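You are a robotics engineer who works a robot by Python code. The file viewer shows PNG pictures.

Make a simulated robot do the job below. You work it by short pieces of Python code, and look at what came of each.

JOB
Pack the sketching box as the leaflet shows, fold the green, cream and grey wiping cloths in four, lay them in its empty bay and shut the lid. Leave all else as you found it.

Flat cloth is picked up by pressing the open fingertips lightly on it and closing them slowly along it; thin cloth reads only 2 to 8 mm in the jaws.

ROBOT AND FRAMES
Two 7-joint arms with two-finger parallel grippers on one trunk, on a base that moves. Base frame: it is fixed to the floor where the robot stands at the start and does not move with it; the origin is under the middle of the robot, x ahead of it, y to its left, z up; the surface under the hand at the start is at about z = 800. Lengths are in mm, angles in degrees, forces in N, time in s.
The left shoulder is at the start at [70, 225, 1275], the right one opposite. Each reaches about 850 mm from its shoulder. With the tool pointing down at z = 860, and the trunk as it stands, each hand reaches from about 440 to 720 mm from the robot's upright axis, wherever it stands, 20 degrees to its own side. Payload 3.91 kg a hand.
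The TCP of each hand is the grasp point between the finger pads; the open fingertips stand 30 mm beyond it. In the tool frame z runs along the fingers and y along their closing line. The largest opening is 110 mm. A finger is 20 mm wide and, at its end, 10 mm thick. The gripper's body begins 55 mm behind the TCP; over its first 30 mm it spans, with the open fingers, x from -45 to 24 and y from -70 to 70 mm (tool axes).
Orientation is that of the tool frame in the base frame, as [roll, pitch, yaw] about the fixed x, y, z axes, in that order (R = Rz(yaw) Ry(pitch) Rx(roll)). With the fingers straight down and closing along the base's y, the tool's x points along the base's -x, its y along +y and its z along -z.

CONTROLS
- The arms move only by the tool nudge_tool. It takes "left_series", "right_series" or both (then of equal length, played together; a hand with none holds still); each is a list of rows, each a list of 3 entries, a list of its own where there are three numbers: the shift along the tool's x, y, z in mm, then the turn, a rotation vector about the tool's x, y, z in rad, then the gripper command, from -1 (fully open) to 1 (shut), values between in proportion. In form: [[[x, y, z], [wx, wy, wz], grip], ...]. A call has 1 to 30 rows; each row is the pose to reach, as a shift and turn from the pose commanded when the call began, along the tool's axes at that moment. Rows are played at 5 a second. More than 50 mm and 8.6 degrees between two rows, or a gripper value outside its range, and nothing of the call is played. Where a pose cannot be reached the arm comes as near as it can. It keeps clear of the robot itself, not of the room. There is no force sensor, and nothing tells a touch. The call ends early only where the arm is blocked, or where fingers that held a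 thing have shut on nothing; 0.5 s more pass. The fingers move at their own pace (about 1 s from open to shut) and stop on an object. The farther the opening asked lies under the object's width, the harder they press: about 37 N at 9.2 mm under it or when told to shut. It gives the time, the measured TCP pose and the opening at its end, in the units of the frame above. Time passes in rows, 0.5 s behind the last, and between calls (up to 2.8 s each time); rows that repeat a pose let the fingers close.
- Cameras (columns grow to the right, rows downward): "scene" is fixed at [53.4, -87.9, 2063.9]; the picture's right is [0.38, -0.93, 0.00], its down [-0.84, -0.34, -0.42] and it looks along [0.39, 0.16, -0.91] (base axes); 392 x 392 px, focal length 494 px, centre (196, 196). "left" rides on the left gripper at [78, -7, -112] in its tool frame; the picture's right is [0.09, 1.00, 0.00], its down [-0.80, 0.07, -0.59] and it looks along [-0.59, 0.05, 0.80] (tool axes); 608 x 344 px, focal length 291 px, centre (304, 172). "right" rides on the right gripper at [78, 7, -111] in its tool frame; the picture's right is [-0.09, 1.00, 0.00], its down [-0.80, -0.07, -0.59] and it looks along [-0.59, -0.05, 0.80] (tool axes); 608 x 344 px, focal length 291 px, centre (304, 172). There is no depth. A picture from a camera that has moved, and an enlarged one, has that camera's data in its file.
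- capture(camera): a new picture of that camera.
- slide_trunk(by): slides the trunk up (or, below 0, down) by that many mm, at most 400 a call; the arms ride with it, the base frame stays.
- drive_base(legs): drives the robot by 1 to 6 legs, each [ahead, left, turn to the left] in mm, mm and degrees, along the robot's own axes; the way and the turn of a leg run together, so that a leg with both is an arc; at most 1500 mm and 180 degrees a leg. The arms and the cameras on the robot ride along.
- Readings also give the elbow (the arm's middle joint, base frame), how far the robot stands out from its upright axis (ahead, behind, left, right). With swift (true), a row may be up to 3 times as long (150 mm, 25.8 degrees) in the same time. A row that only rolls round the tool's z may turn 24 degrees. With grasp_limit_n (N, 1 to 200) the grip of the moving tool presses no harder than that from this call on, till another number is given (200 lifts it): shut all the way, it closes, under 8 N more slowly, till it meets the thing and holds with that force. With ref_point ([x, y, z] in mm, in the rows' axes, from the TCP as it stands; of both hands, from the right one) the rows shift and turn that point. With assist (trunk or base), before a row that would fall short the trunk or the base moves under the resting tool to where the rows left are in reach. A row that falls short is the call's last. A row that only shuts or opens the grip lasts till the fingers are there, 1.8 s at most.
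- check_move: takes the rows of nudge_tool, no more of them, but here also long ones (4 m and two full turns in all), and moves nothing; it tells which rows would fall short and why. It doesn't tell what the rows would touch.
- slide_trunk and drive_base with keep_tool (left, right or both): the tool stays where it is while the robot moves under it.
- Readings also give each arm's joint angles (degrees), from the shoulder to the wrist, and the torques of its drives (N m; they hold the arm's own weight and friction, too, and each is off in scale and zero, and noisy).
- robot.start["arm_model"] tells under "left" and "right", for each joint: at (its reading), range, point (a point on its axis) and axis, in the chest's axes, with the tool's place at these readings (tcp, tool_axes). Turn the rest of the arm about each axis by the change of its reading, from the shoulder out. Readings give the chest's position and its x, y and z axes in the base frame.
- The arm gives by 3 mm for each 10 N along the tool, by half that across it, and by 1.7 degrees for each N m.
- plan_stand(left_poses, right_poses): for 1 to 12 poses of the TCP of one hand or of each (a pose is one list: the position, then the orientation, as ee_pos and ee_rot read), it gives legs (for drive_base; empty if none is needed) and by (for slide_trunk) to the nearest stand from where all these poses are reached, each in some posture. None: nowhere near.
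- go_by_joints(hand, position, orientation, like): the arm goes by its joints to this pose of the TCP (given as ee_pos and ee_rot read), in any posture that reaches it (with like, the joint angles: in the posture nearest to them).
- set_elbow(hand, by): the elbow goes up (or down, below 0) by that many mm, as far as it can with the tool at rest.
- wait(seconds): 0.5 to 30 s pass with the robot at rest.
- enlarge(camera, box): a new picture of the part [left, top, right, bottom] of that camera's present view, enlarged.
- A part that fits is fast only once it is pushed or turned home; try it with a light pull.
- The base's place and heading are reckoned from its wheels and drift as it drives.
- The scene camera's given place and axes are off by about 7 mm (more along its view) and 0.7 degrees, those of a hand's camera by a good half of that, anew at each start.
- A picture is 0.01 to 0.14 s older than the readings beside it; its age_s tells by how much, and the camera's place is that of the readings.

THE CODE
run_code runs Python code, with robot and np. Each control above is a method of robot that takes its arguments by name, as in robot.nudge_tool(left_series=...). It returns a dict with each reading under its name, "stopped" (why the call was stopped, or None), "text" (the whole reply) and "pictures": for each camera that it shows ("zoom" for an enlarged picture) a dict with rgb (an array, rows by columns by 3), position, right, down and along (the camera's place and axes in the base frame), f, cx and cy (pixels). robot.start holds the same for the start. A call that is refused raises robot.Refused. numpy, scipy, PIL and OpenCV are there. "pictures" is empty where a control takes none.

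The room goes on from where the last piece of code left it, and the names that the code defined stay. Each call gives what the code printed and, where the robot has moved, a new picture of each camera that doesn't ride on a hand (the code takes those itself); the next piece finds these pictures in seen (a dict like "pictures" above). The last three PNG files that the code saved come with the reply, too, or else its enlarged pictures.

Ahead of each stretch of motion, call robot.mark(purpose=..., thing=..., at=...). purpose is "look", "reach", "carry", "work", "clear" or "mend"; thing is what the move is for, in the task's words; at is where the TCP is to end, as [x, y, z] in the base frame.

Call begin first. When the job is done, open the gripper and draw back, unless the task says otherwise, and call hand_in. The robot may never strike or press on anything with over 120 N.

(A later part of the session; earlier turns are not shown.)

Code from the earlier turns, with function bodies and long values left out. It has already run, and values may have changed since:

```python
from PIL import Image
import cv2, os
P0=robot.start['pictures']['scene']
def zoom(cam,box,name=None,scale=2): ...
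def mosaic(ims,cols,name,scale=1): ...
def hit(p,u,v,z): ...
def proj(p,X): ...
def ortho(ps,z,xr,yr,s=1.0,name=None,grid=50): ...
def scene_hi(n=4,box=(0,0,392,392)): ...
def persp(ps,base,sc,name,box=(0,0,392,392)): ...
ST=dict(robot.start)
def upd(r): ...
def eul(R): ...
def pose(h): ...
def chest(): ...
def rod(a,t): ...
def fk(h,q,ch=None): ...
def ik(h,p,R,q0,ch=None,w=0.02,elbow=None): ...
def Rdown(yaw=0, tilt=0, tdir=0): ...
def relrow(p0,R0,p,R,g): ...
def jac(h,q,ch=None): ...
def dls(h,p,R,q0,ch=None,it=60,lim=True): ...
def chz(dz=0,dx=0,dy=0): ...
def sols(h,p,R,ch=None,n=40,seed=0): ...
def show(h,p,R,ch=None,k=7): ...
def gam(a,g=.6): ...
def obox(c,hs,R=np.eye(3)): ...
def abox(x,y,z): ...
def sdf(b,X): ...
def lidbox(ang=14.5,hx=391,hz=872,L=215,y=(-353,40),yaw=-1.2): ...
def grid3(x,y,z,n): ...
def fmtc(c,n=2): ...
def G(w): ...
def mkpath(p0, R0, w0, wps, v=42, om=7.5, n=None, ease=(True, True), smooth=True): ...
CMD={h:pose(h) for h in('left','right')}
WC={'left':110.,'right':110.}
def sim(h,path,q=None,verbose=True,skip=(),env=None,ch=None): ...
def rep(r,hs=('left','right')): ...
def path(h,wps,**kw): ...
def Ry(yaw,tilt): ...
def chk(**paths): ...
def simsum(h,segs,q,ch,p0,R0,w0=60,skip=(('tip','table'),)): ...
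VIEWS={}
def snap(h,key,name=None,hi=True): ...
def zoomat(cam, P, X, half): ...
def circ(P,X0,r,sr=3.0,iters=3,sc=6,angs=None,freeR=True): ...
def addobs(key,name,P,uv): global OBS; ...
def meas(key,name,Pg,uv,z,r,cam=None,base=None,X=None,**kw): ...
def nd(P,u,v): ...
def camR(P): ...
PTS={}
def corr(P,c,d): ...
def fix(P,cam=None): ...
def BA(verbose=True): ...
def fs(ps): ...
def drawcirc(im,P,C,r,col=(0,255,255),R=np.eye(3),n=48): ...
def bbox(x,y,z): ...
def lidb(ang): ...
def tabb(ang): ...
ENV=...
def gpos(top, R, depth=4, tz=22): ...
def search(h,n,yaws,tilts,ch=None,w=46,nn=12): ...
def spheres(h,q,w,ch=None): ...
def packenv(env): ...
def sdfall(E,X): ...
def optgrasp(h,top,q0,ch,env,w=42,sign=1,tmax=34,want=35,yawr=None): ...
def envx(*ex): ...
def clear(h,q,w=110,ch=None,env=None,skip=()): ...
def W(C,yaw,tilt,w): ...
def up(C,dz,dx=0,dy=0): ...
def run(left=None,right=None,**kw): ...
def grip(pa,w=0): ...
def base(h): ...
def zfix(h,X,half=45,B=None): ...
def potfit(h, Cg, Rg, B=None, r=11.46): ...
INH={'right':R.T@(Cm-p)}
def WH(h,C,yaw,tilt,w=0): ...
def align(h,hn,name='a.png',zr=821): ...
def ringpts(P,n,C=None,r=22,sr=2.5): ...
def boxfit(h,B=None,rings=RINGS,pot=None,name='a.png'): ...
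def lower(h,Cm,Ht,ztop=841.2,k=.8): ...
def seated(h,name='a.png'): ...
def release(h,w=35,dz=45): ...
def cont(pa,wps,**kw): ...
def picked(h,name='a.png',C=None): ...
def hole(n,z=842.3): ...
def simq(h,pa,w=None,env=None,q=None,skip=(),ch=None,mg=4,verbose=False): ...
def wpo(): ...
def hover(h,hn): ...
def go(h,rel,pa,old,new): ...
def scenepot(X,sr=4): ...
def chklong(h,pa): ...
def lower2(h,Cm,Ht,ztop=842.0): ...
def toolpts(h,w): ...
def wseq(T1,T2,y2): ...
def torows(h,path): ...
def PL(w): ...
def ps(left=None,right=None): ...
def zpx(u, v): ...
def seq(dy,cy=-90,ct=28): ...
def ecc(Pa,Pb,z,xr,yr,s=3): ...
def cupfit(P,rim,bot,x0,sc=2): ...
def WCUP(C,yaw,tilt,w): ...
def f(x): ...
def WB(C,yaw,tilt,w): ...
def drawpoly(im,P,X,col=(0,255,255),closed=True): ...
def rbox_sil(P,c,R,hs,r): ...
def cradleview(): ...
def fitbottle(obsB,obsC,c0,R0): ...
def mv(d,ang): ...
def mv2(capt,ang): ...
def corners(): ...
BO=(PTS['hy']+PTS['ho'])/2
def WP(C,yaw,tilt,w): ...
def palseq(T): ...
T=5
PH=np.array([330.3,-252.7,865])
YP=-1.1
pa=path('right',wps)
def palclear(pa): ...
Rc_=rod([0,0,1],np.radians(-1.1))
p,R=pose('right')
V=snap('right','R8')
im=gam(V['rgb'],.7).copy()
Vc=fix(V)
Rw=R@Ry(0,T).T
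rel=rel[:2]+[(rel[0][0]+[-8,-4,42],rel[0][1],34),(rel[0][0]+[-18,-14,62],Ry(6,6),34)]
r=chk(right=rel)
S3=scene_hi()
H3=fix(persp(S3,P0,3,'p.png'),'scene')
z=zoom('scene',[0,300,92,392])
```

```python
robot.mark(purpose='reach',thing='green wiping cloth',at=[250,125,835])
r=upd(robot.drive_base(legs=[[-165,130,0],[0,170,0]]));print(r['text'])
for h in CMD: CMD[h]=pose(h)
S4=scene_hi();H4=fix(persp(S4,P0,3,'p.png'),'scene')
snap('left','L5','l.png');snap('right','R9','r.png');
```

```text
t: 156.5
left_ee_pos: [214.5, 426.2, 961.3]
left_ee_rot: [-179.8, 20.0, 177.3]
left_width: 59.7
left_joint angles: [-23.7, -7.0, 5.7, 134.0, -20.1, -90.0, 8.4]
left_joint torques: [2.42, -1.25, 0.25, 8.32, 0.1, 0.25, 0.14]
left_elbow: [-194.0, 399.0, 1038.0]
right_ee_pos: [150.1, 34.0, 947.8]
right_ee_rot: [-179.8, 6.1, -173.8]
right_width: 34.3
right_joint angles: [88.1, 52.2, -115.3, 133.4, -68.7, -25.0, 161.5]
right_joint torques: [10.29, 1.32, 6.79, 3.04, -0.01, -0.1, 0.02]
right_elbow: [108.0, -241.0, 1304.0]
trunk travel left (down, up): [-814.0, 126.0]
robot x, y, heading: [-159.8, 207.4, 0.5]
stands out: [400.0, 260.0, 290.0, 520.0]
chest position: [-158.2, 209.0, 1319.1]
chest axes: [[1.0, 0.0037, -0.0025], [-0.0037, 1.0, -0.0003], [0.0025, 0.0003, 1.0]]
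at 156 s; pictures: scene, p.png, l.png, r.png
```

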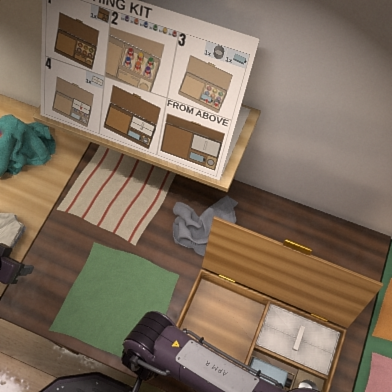

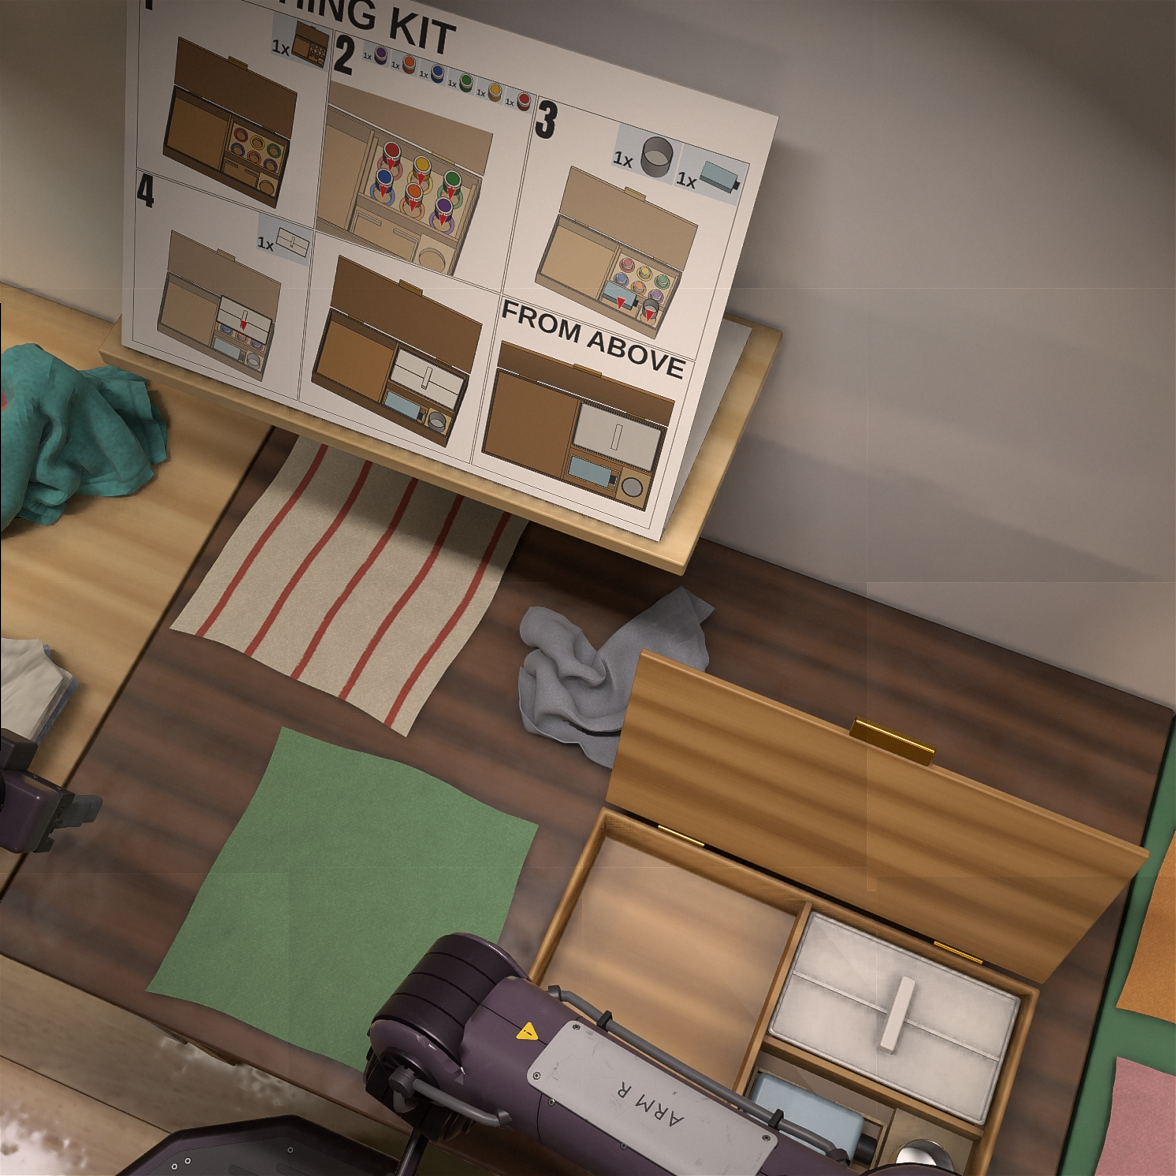

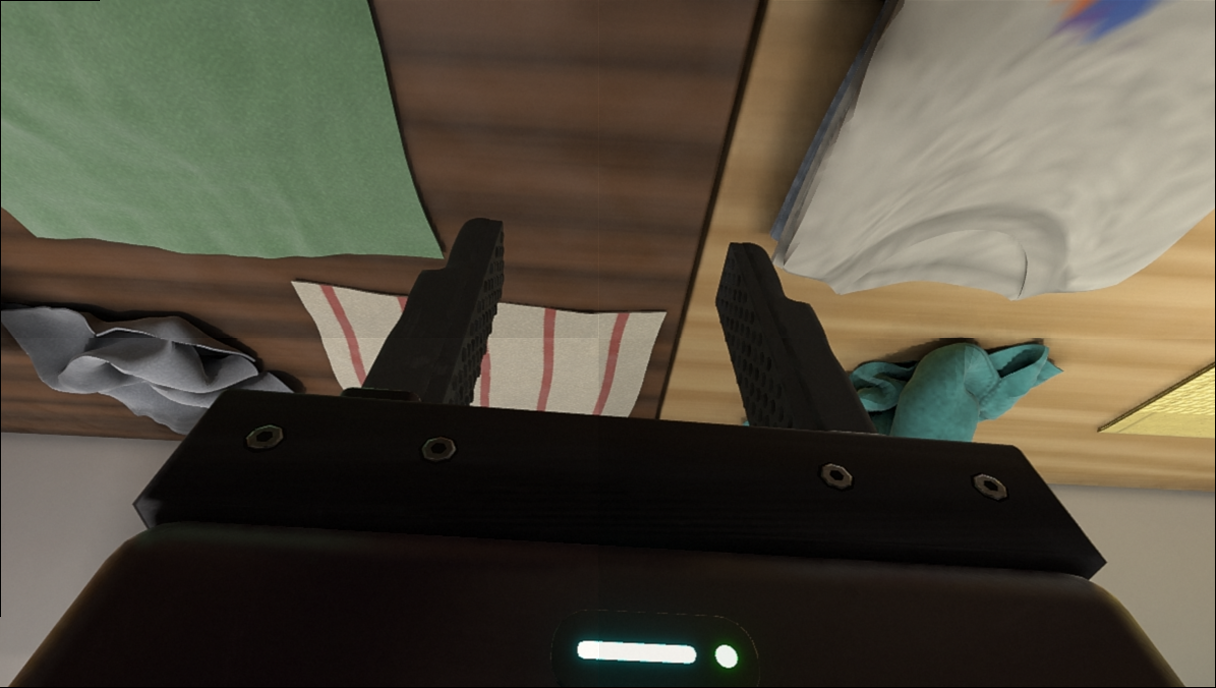

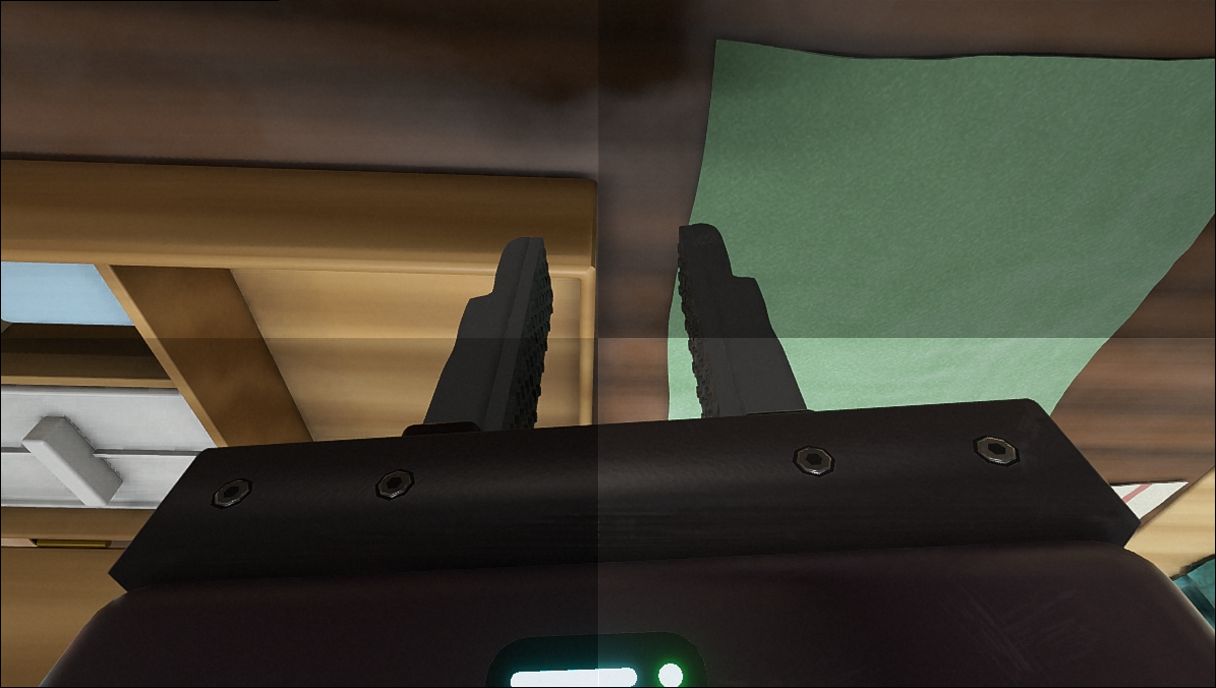

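```python
Lc=fix(VIEWS['L5']);Rc=fix(VIEWS['R9'])
pairs=[('gFL',(281,727),Lc,(444,258),802),('gFR',(538,825.5),Lc,(35,236),802),('cNR',(406,736),Lc,(291,281),802),('cNL',(171,628),Lc,(667,312),802),('cNL',(171,628),Rc,(1189,481),802)]
for n,s_,P,uv,z in pairs: print(n,hit(H4,*s_,z).round(1),(hit(P,*uv,z+(.8 if P is Lc else 0))-hit(H4,*s_,z)).round(1))
print('gNL',hit(H4,146,991,802).round(1),'gNR(right cam)',hit(Rc,716,39,802).round(1))
print('hinge',hit(Rc,34,542,872.5).round(1),hit(Rc,108,545,872.5).round(1),PTS['m_h2'],PTS['m_h1'])
print('divider',hit(Rc,96,264,867).round(1),'bay corner',hit(Rc,582,279,868).round(1),'foot',hit(Rc,598,181,800).round(1),BO+rod([0,0,1],np.radians(-1.1))@[-151,279,0])
ortho(fs(S4),802,(90,700),(-200,520),1.7,'o.png',grid=50);
```

```text
gFL [373.8 329.5 802. ] [ 3.6 -4.1  0.8]
gFR [378.1  78.9 802. ] [ 0.8 -1.9  0.8]
cNR [409.1 221.5 802. ] [-0.  -2.1  0.8]
cNL [421.8 468.7 802. ] [-2.  -0.   0.8]
cNL [421.8 468.7 802. ] [-2.9 -2.4  0. ]
gNL [122.3 326.9 802. ] gNR(right cam) [127.8  74.4 802. ]
hinge [ 391.8 -305.2  872.5] [ 394.6 -263.1  872.5] [ 392.58365234 -303.08424579  872.93000555] [ 393.48485201 -262.98601774  872.67131361]
divider [ 192.6 -159.   867. ] bay corner [195.4  23.7 868. ] foot [189.4  29.1 800. ] [185.24855207  27.71096618   0.        ]
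at 156 s; pictures: o.png
```

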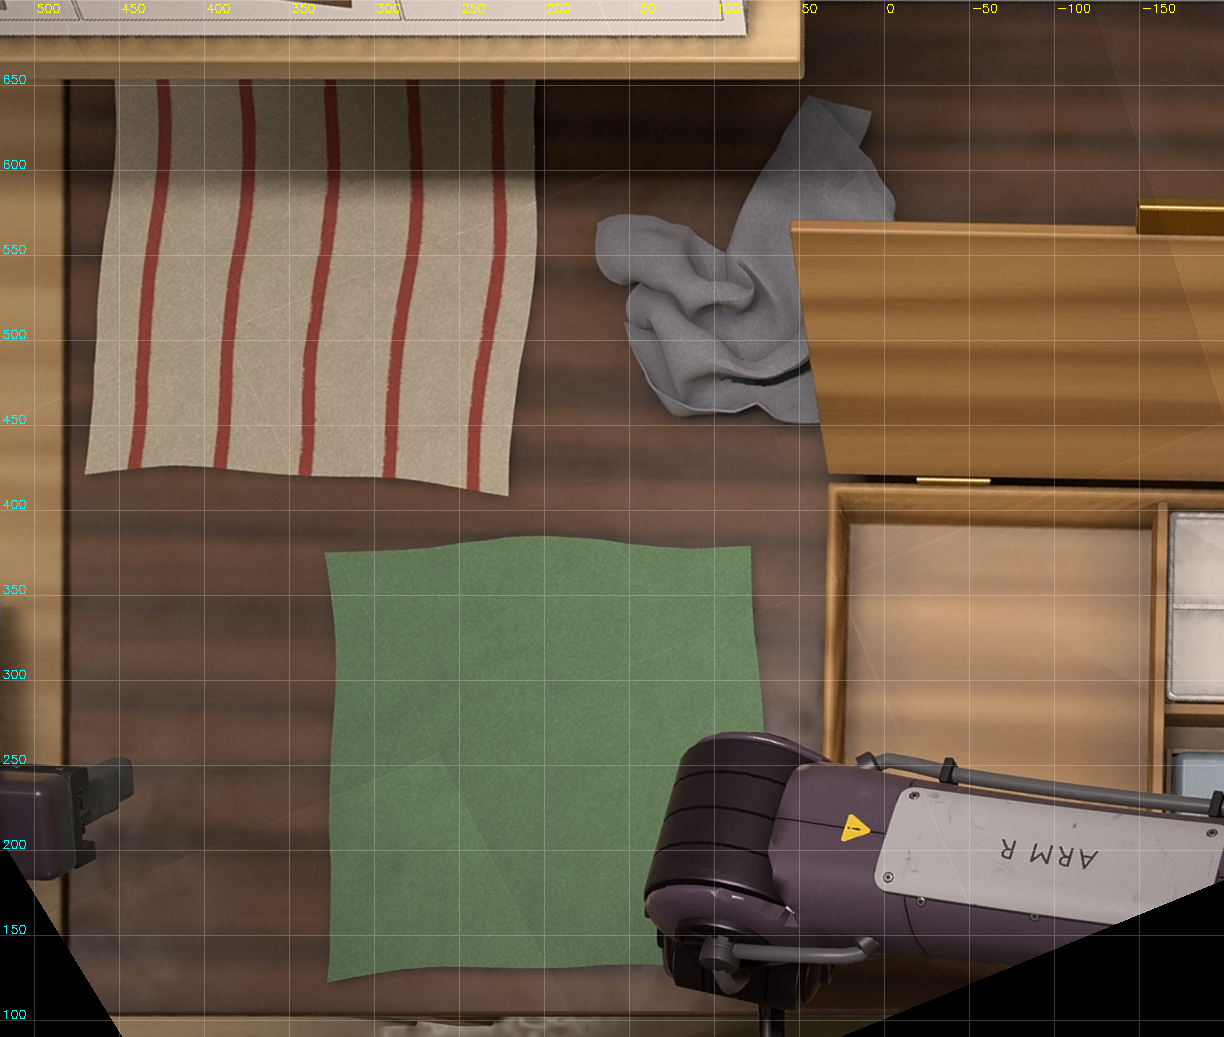

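```python
for k in('grey','in_p','in_o','in_b','in_g','in_r','in_y','in_bot','ins','l1','l2','dx'): ENV.pop(k,None)
ENV['table']=abox((99,700),(-1200,1200),(760,800));ENV['palette']=abox((276,386),(-346,-160),(800,867));ENV['shirts']=abox((100,370),(510,800),(800,850))
def TP(tip,yaw,tilt=0,w=0,tdir=0):
    R=Rdown(yaw,tilt,tdir);return (np.array(tip,float)-30*R[:,2],R,w)
def tipof(h): p,R=pose(h);return p+30*R[:,2]
def both(wl,wr,last=None,**kw):
    sl=last['left'] if last else (*CMD['left'],WC['left']);sr=last['right'] if last else (*CMD['right'],WC['right'])
    n=kw.pop('n',None) or max(len(mkpath(*sl,wl,**kw)),len(mkpath(*sr,wr,**kw)))
    return dict(left=mkpath(*sl,wl,n=n,**kw),right=mkpath(*sr,wr,n=n,**kw))
def armgap(ql,qr,wl=30,wr=30):
    a=spheres('left',ql,wl);b=spheres('right',qr,wr);D=np.linalg.norm(a[3][:,None]-b[3][None],axis=-1)-a[4][:,None]-b[4][None];i,j=np.unravel_index(D.argmin(),D.shape);return D.min(),a[5][i],b[5][j]
def sim2(P,Q=None,skip=(('tip','table'),('fing','table'))):
    Q=dict(Q or {h:np.array(ST[h+'_joint angles'],float) for h in P});Q0=dict(Q);g=(1e9,)
    for i in range(len(P['left'])):
        for h in P: Q[h]=dls(h,*P[h][i][:2],Q[h])[0]
        g=min(g,(*armgap(Q['left'],Q['right']),i))
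    out={h:simq(h,P[h],q=Q0[h],skip=skip) for h in P};print('  gap',round(g[0]),g[1:]);return out
GL,GR=np.array([252,281.,800.3]),np.array([255.5,119.,799.5])
A=both([TP(up(GL,60,-10,30),-70,6,36),TP(up(GL,22),-90,0,36)],[TP([225,95,890],70,2,36),TP(up(GR,22),90,0,36)],om=8.4)
for h in A: A[h]=[(p,R,36) for p,R,w in A[h]]
Q=sim2(A);chk(**A)
def lay1(G,yaw,xs=360,dy=0):
    y=G[1]+dy;z=G[2]-800
    return [TP([G[0]+12,G[1],850+z],yaw),TP([G[0]+55,y,905+z],yaw),TP([xs,y,922+z],yaw,4),TP([xs-38,y,893+z],yaw,12),TP([xs-78,y,862+z],yaw,22),TP([xs-118,y,832+z],yaw,31),TP([xs-148,y,816+z],yaw,35)]
last={'left':TP(GL,-90),'right':TP(GR,90)}
Bp=both(lay1(GL,-90,dy=2),lay1(GR,90,dy=0),last=last,v=24)
sim2(Bp,Q);chk(left=A['left'][-1:]+Bp['left'],right=A['right'][-1:]+Bp['right']);
```

```text
left 13 rows q [  1  -6 -12  94 -46 -99 -33] elb [ -68.  400. 1021.] err0.0 lim11@0 j4 | tip-shirts:101@0 body-table:107@12 fing-shirts:118@0 roll-table:127@12 cam-table:153@12 body-shirts:155@2 w5-table:161@12
right 13 rows q [  84   22 -122   93  -56   -8   71] elb [ 191. -108. 1278.] err0.0 lim12@0 j4 | tip-lw:42@5 tip-fw:43@4 fing-lw:65@7 fing-fw:69@5 body-fw:77@12 body-lw:77@12 cam-lw:83@12
  gap 36 ('w6', 'w6', 12)
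['every row is in reach']
left 18 rows q [  41   40 -105  113   13  -73   -1] elb [  61.  615. 1131.] err0.1 lim4@5 j6 | body-table:46@17 w6-shelf:84@7 roll-table:94@17 body-shelf:98@7 w6-leaf:100@7 roll-shelf:106@7 cam-table:109@17
right 18 rows q [  77   20 -135  113  -43  -64   84] elb [ 186. -100. 1242.] err0.0 lim12@17 j3 | body-table:45@17 cam-lw:68@15 cam-fw:68@15 body-fw:72@15 body-lw:72@15 body-lid:74@7 fing-fw:81@17
  gap 35 ('w6', 'w6', 3)
['every row is in reach']
at 156 s; pictures: scene
```

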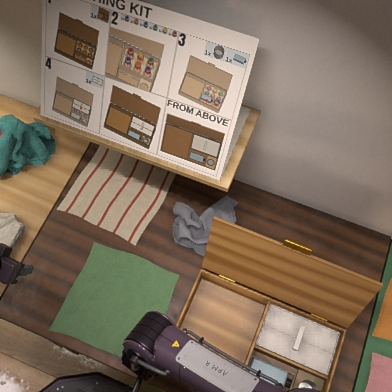

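```python
robot.mark(purpose='reach',thing='green wiping cloth',at=TP(GR,90)[0].round().tolist())
P={h:A[h]+[TP(up(g,d),y,0,36) for d in(12,5,1.5,0)] for h,g,y in(('left',GL,-90),('right',GR,90))}
run(**P,grasp_limit_n=25)
for h in P: print(h,tipof(h).round(1),ST[h+'_joint torques'])
def handzoom(hs=('left','right'),name='a.png',box=(170,40,440,193),g=.7):
    mosaic([gam(robot.enlarge(camera=h,box=list(box))['pictures']['zoom']['rgb'],g) for h in hs],len(hs),name,1.25 if len(hs)>1 else 2)
handzoom()
```

```text
t 160.8 stopped None
left [251.7, 280.4, 831.6] [180.0, -0.2, 90.3] w 35.6 q [  0  -2 -17  94 -30 -94 -42] elb [-75.0, 418.0, 1019.0] err [-0.3 -0.6  1.3]
right [255.5, 118.8, 831.3] [-180.0, 0.1, -89.8] w 34.6 q [  81   21 -123   91  -54   -9   70] elb [191.0, -105.0, 1264.0] err [ 0.  -0.2  1.8]
left [251.7 280.5 801.6] [6.31, -3.96, 1.04, 6.68, 0.04, -0.11, 0.1]
right [255.5 118.9 801.3] [13.83, -0.39, 7.12, 1.12, 0.15, 0.18, -0.02]
at 161 s; pictures: scene, a.png
```

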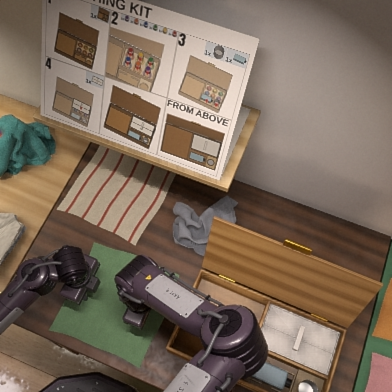

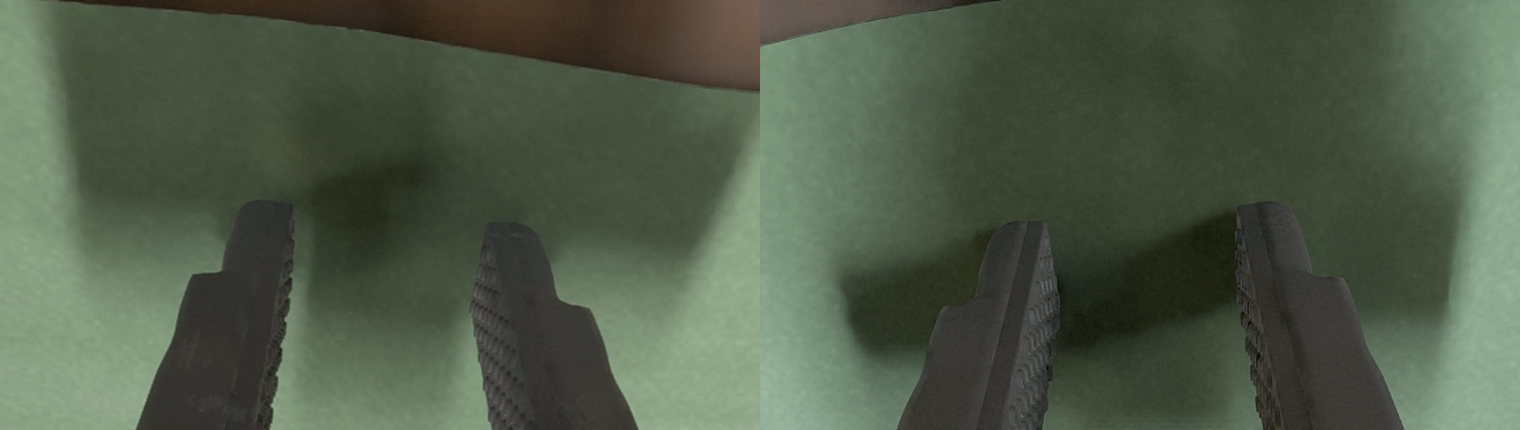

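```python
def closing(h,ws=(31,26,21,16,11,6,0,0)): return [(*CMD[h],w) for w in ws]
robot.mark(purpose='work',thing='green wiping cloth',at=TP(GR,90)[0].round().tolist())
run(left=closing('left'),right=closing('right'))
handzoom()
def table(name='o.png',xr=(90,480),yr=(-190,490),z=804,s=2,grid=20):
    c=proj(fix(P0,'scene'),np.array([[x,y,z] for x in xr for y in yr]));b=(max(0,c[:,0].min()),max(0,c[:,1].min()),min(392,c[:,0].max()),min(392,c[:,1].max()))
    S=fs(scene_hi(3,b));ortho(S,z,xr,yr,s,name,grid=grid);return S
table(xr=(100,410),yr=(50,360),s=3);
```

```text
t 174.1 stopped None
left [251.8, 280.2, 831.6] [179.8, 0.0, 89.9] w 2.3 q [  0  -2 -17  94 -31 -94 -43] elb [-76.0, 418.0, 1019.0] err [-0.2 -0.8  1.3]
right [255.8, 119.0, 831.3] [180.0, 0.0, -89.9] w 2.3 q [  81   21 -122   91  -54   -9   70] elb [191.0, -105.0, 1264.0] err [0.3 0.  1.8]
at 174 s; pictures: scene, a.png, o.png
```

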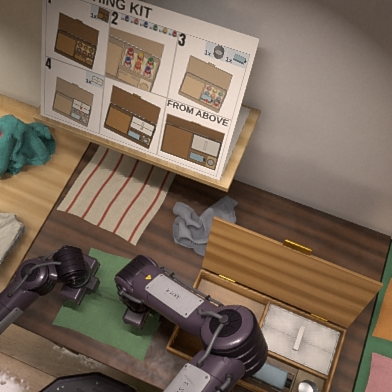

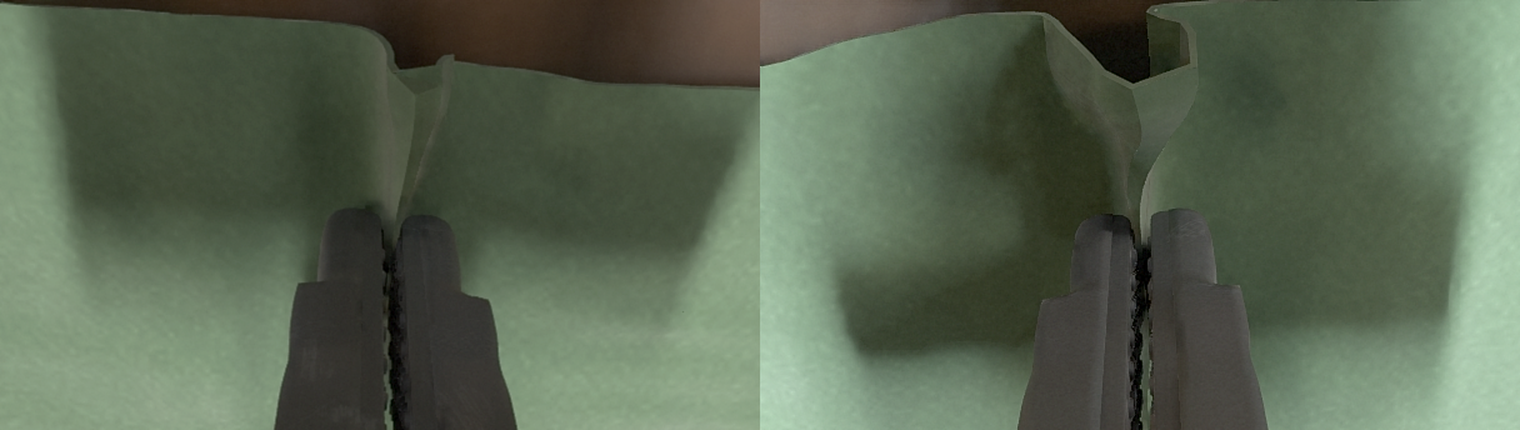

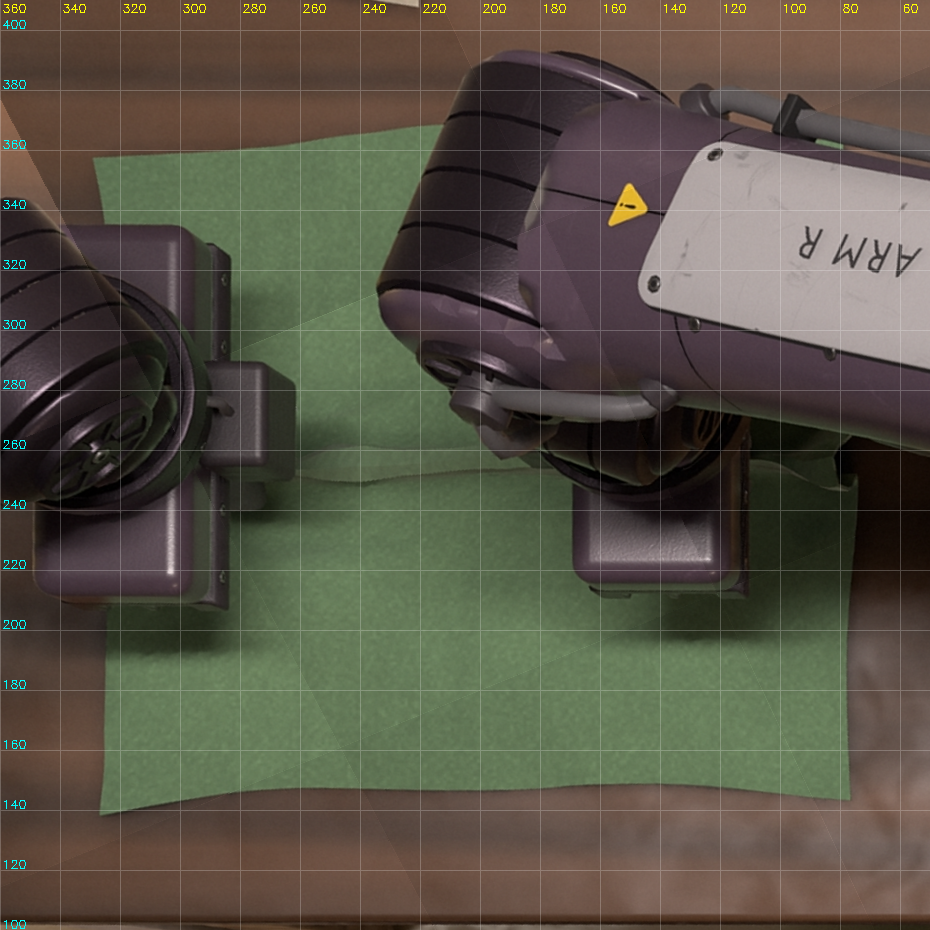

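```python
def lift1(G,yaw,xs=358,dy=0):
    y=G[1]+dy;z=G[2]-800
    return [TP([G[0]+10,G[1],850+z],yaw,3),TP([G[0]+50,y,903+z],yaw,9),TP([xs,y,924+z],yaw,13)]
def down1(G,yaw,xs=358,dy=0):
    y=G[1]+dy;z=G[2]-800
    return [TP([xs-16,y,905+z],yaw,15),TP([xs-42,y,886+z],yaw,18),TP([xs-80,y,859+z],yaw,24),TP([xs-118,y,832+z],yaw,31),TP([xs-146,y,816+z],yaw,35)]
U=both(lift1(GL,-90,dy=1.5),lift1(GR,90,dy=-.5),v=22);Q=sim2(U)
D=both(down1(GL,-90,dy=1.5),down1(GR,90,dy=-.5),last={h:U[h][-1] for h in U},v=20);sim2(D,Q)
r=chk(left=U['left']+D['left'],right=U['right']+D['right']);assert 'every row' in r['text']
run(**U)
snap('left','tmp','l.png',hi=False);snap('right','tmp','r.png',hi=False)
mosaic([np.array(Image.open('l.png')),np.array(Image.open('r.png'))],2,'a.png',1.25);os.remove('l.png');os.remove('r.png')
def sceneview(box=(30,190,230,390),name='p.png',sc=5): return fix(persp(scene_hi(2,box),P0,sc,name,box),'scene')
sceneview();
```

```text
left 10 rows q [  13   -5  -15   97  -31 -100  -45] elb [  -4.  405. 1032.] err0.1 lim13@5 j6 | body-table:96@0 body-shelf:110@9 roll-table:116@0 w6-shelf:118@9 body-leaf:129@9 roll-shelf:132@9 w6-leaf:134@9
right 10 rows q [  95   24 -117   94  -60   -9   70] elb [ 191. -118. 1335.] err0.1 lim23@6 j5 | cam-lw:71@0 body-fw:72@0 body-lw:72@0 body-lid:79@9 cam-fw:81@0 fing-lw:82@0 tip-lw:83@0
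  gap 32 ('w6', 'w6', 2)
left 12 rows q [  38   40 -103  113   19  -72   -9] elb [  52.  615. 1124.] err0.1 lim17@0 j6 | body-table:46@11 roll-table:94@11 cam-table:109@11 body-shelf:121@0 w6-shelf:127@0 w6-table:139@11 body-leaf:140@0
right 12 rows q [  77   20 -134  113  -43  -64   84] elb [ 186. -102. 1241.] err0.0 lim13@11 j3 | body-table:45@11 cam-lw:70@9 cam-fw:70@9 body-fw:71@9 body-lw:71@9 fing-lw:80@11 fing-fw:80@11
  gap 34 ('w6', 'w6', 0)
['every row is in reach']
t 176.5 stopped None
left [351.9, 281.4, 954.1] [167.1, -0.2, 89.8] w 2.0 q [  13   -5  -15   98  -31 -100  -45] elb [-7.0, 402.0, 1032.0] err [ 0.6 -1.1  0.6]
right [351.1, 118.8, 953.1] [-166.9, 0.0, -90.2] w 2.3 q [  95   24 -117   96  -60  -10   71] elb [191.0, -121.0, 1335.0] err [-0.2  0.3  0.4]
at 179 s; pictures: scene, a.png, p.png
```

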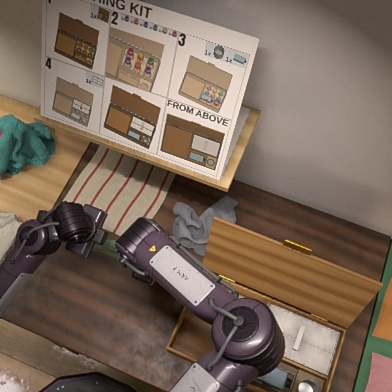

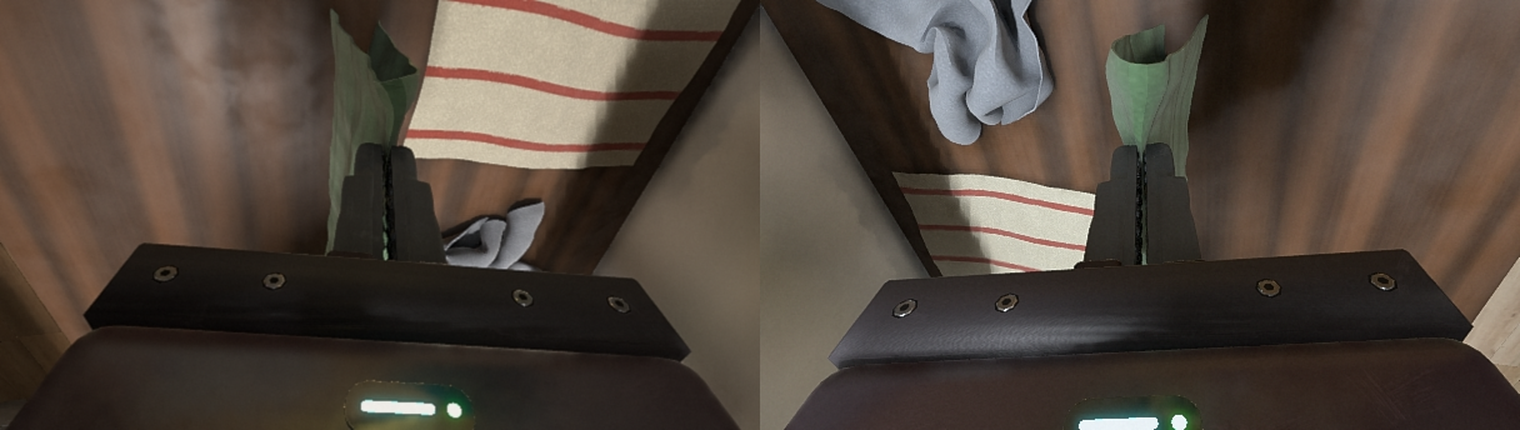

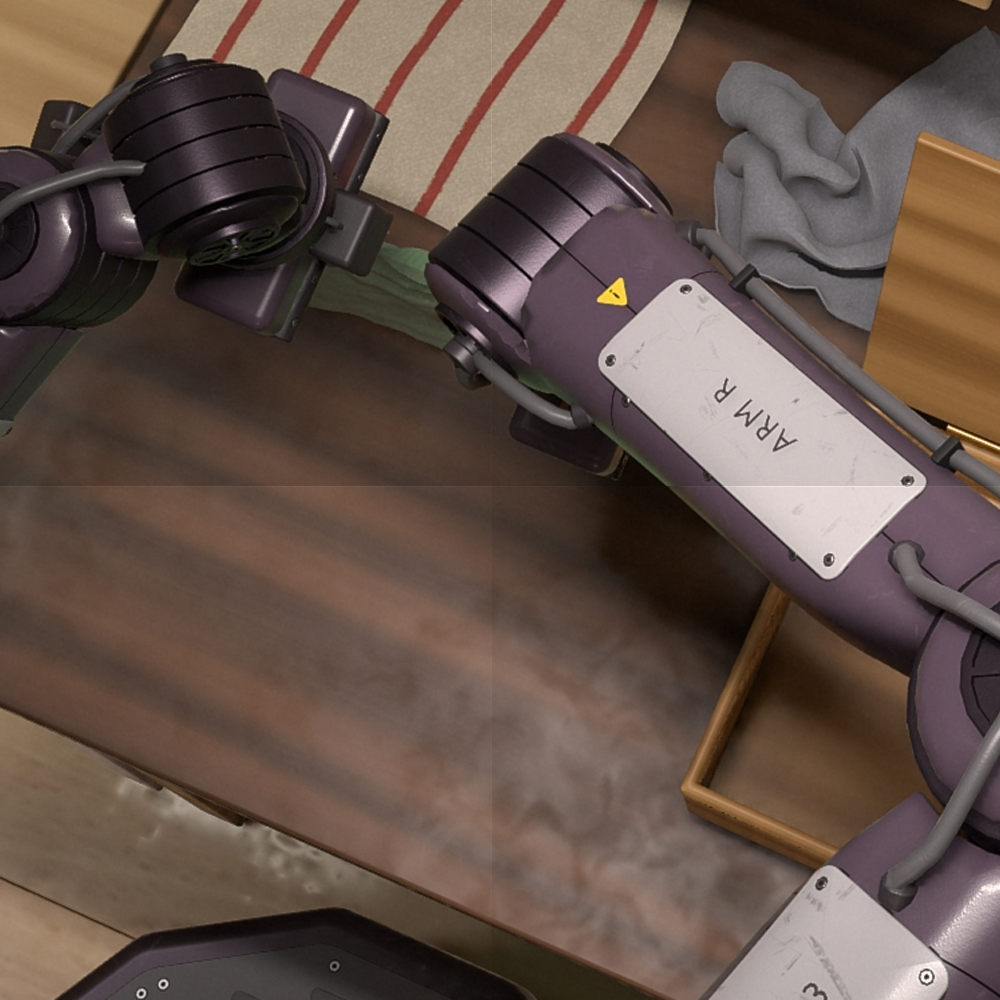

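```python
run(**D)
def handviews(name='a.png',hs=('left','right'),g=.8):
    mosaic([gam(base(h)['rgb'],g) for h in hs],len(hs),name,1.25 if len(hs)>1 else 2)
handviews();table(xr=(120,410),yr=(40,360),s=3);
```

```text
t 181.5 stopped None
left [194.8, 281.4, 840.8] [145.2, -0.1, 90.0] w 2.3 q [  37   40 -104  113   22  -72  -11] elb [50.0, 612.0, 1124.0] err [ 0.  -1.1 -0.1]
right [194.4, 118.3, 839.9] [-145.1, 0.1, -90.0] w 2.3 q [  75   22 -133  113  -42  -65   80] elb [181.0, -113.0, 1234.0] err [-0.4 -0.2 -0.2]
at 181 s; pictures: scene, a.png, o.png
```

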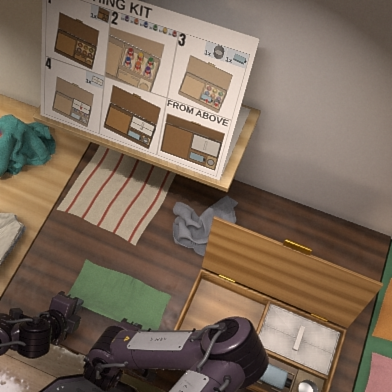

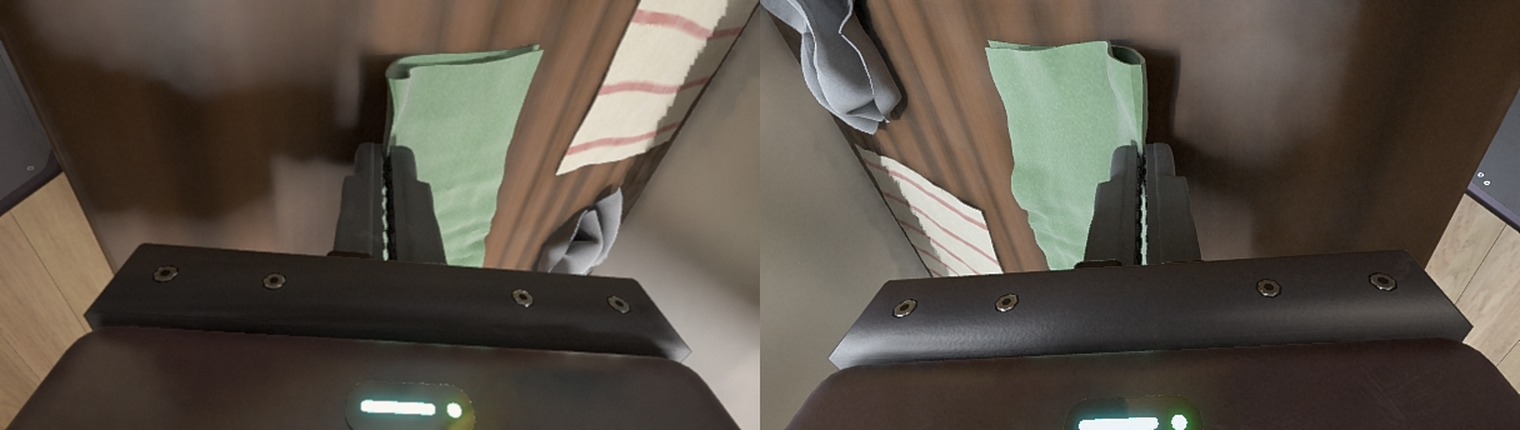

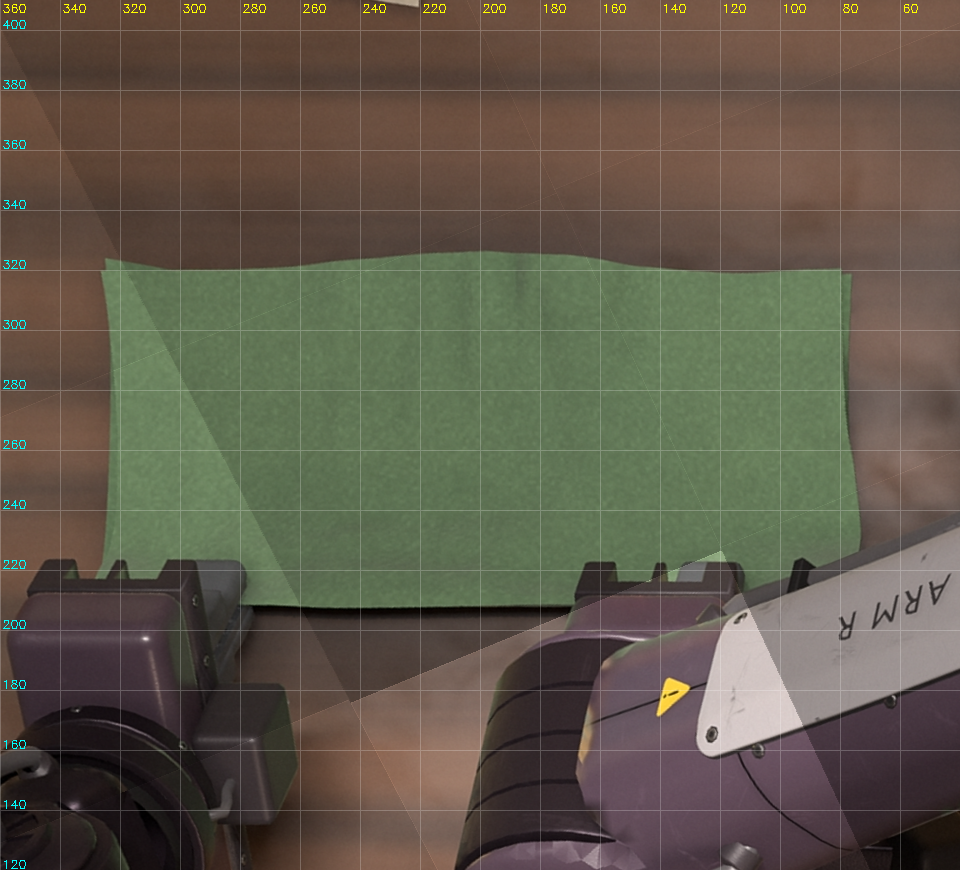

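```python
def letgo1(h,w=20):
    p,R=CMD[h];z=R[:,2]
    return [(p+[-3,0,-.5],R,w),(p+[-8,0,0],R,w),(p+[-14,0,1],R,w),(p+[-24,0,7],R,w),(p+[-38,0,28],R,w)]
RL={h:letgo1(h) for h in('left','right')}
N=both([TP([230,330,900],-60,22,60),TP([330,385,905],-25,14,90),TP([400,390,880],-10,10,100)],[TP([205,125,870],120,20,38),TP([255,160,875],165,6,38),TP([262,190,850],180,0,38)],last={h:RL[h][-1] for h in RL},om=8.4,ease=(False,True))
P={h:RL[h]+N[h] for h in RL};sim2(P);r=chk(**P);assert 'every row' in r['text']
robot.mark(purpose='clear',thing='green wiping cloth',at=P['right'][-1][0].round().tolist())
run(**P)
handviews();table(xr=(120,410),yr=(40,360),s=3);
```

```text
left 18 rows q [ 17   0 -13  86  29 -93 -26] elb [  16.  432. 1038.] err0.0 lim17@7 j4 | body-table:45@0 tip-shirts:73@17 w6-shelf:81@17 fing-shirts:82@17 roll-table:94@0 w6-leaf:99@17 roll-shelf:101@17
right 18 rows q [  87   10 -121   89  -58   -2  -10] elb [ 208.  -46. 1297.] err0.1 lim14@0 j3 | body-table:44@0 cam-fw:72@0 cam-lw:72@0 body-fw:72@0 body-lw:72@0 fing-fw:74@9 fing-lw:74@9
  gap 44 ('w6', 'w6', 4)
['every row is in reach']
t 185.8 stopped None
left [394.7, 389.9, 909.4] [178.2, 9.9, 170.0] w 98.3 q [ 17   0 -14  86  32 -93 -28] elb [13.0, 431.0, 1039.0] err [-0.1 -0.1 -0.1]
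right [261.7, 190.1, 880.4] [-179.8, -0.1, 0.0] w 37.3 q [  86   10 -120   90  -59   -4  -10] elb [206.0, -52.0, 1292.0] err [-0.3  0.1  0.4]
at 186 s; pictures: scene, a.png, o.png
```

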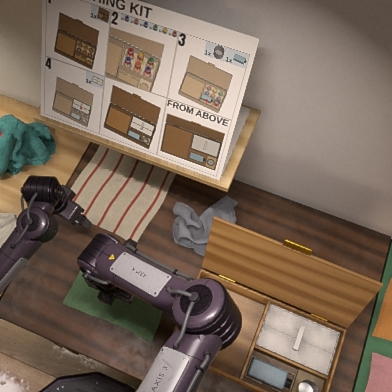

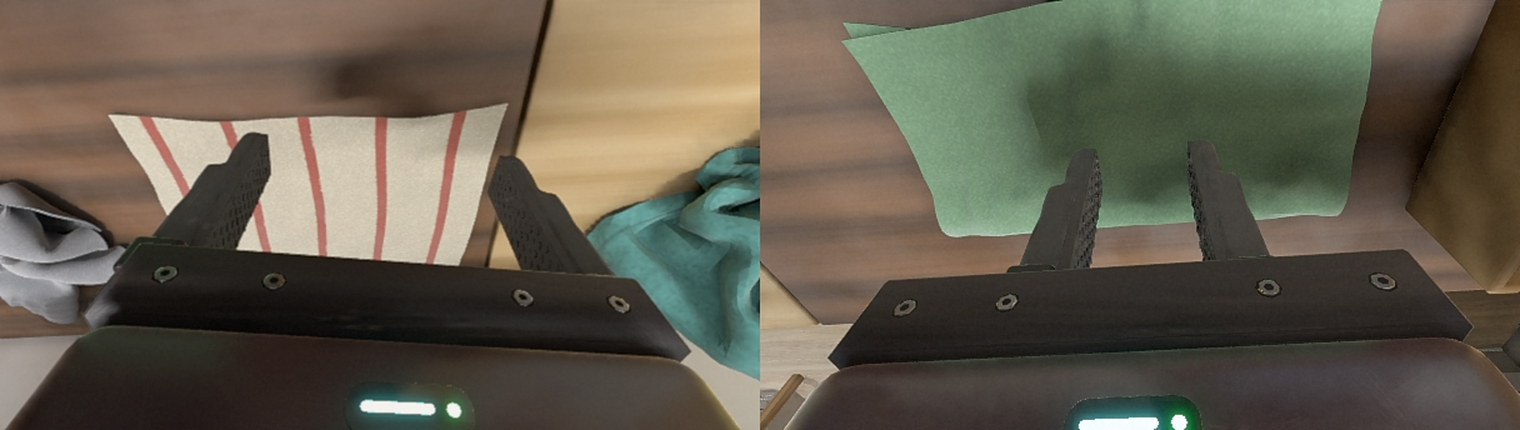

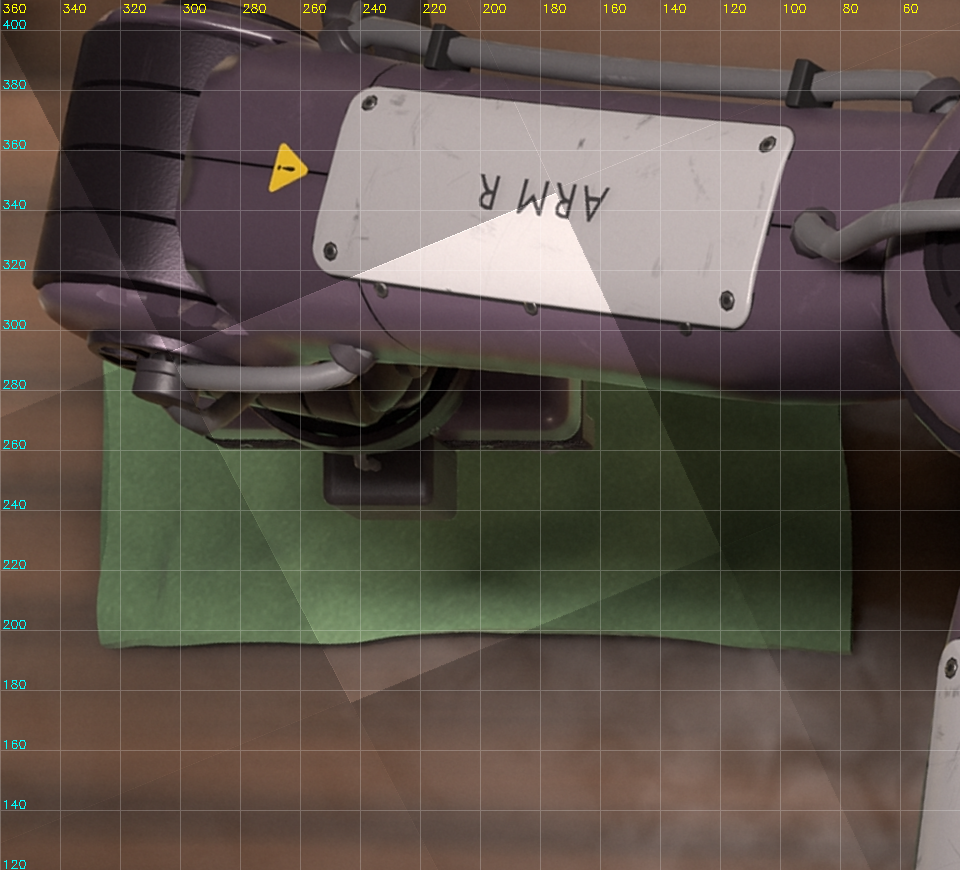

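```python
def closing(h,w0=38,dz=-.6,n=7):
    p,R=CMD[h];ws=np.linspace(w0,0,n+1)[1:]
    return [(p+[.25*(-1)**i,0,dz*(i+1)/n],R,w) for i,w in enumerate(ws)]+[(p+[0,0,dz],R,0)]
G2=np.array([259.5,200.2,800.3])
robot.mark(purpose='reach',thing='green wiping cloth',at=TP(G2,180)[0].round().tolist())
run(right=[TP(up(G2,d,0,dy),180,0,38) for d,dy in((32,-3),(15,0),(6,0),(2,0),(0,0))])
robot.mark(purpose='work',thing='green wiping cloth',at=TP(G2,180)[0].round().tolist())
run(right=closing('right'))
snap('right','tmp','r.png');table(xr=(120,410),yr=(40,360),s=3);
```

```text
t 187.1 stopped None
right [259.1, 200.2, 831.9] [-179.9, -0.1, 0.1] w 37.3 q [  80    6 -122   82  -56   -5  -13] elb [203.0, -31.1, 1259.0] err [-0.4  0.   1.6]
t 190.6 stopped None
right [259.8, 200.7, 831.9] [-180.0, -0.1, -0.1] w 2.3 q [  80    6 -122   82  -56   -5  -13] elb [203.0, -30.0, 1259.0] err [0.3 0.5 2.2]
at 191 s; pictures: scene, r.png, o.png
```

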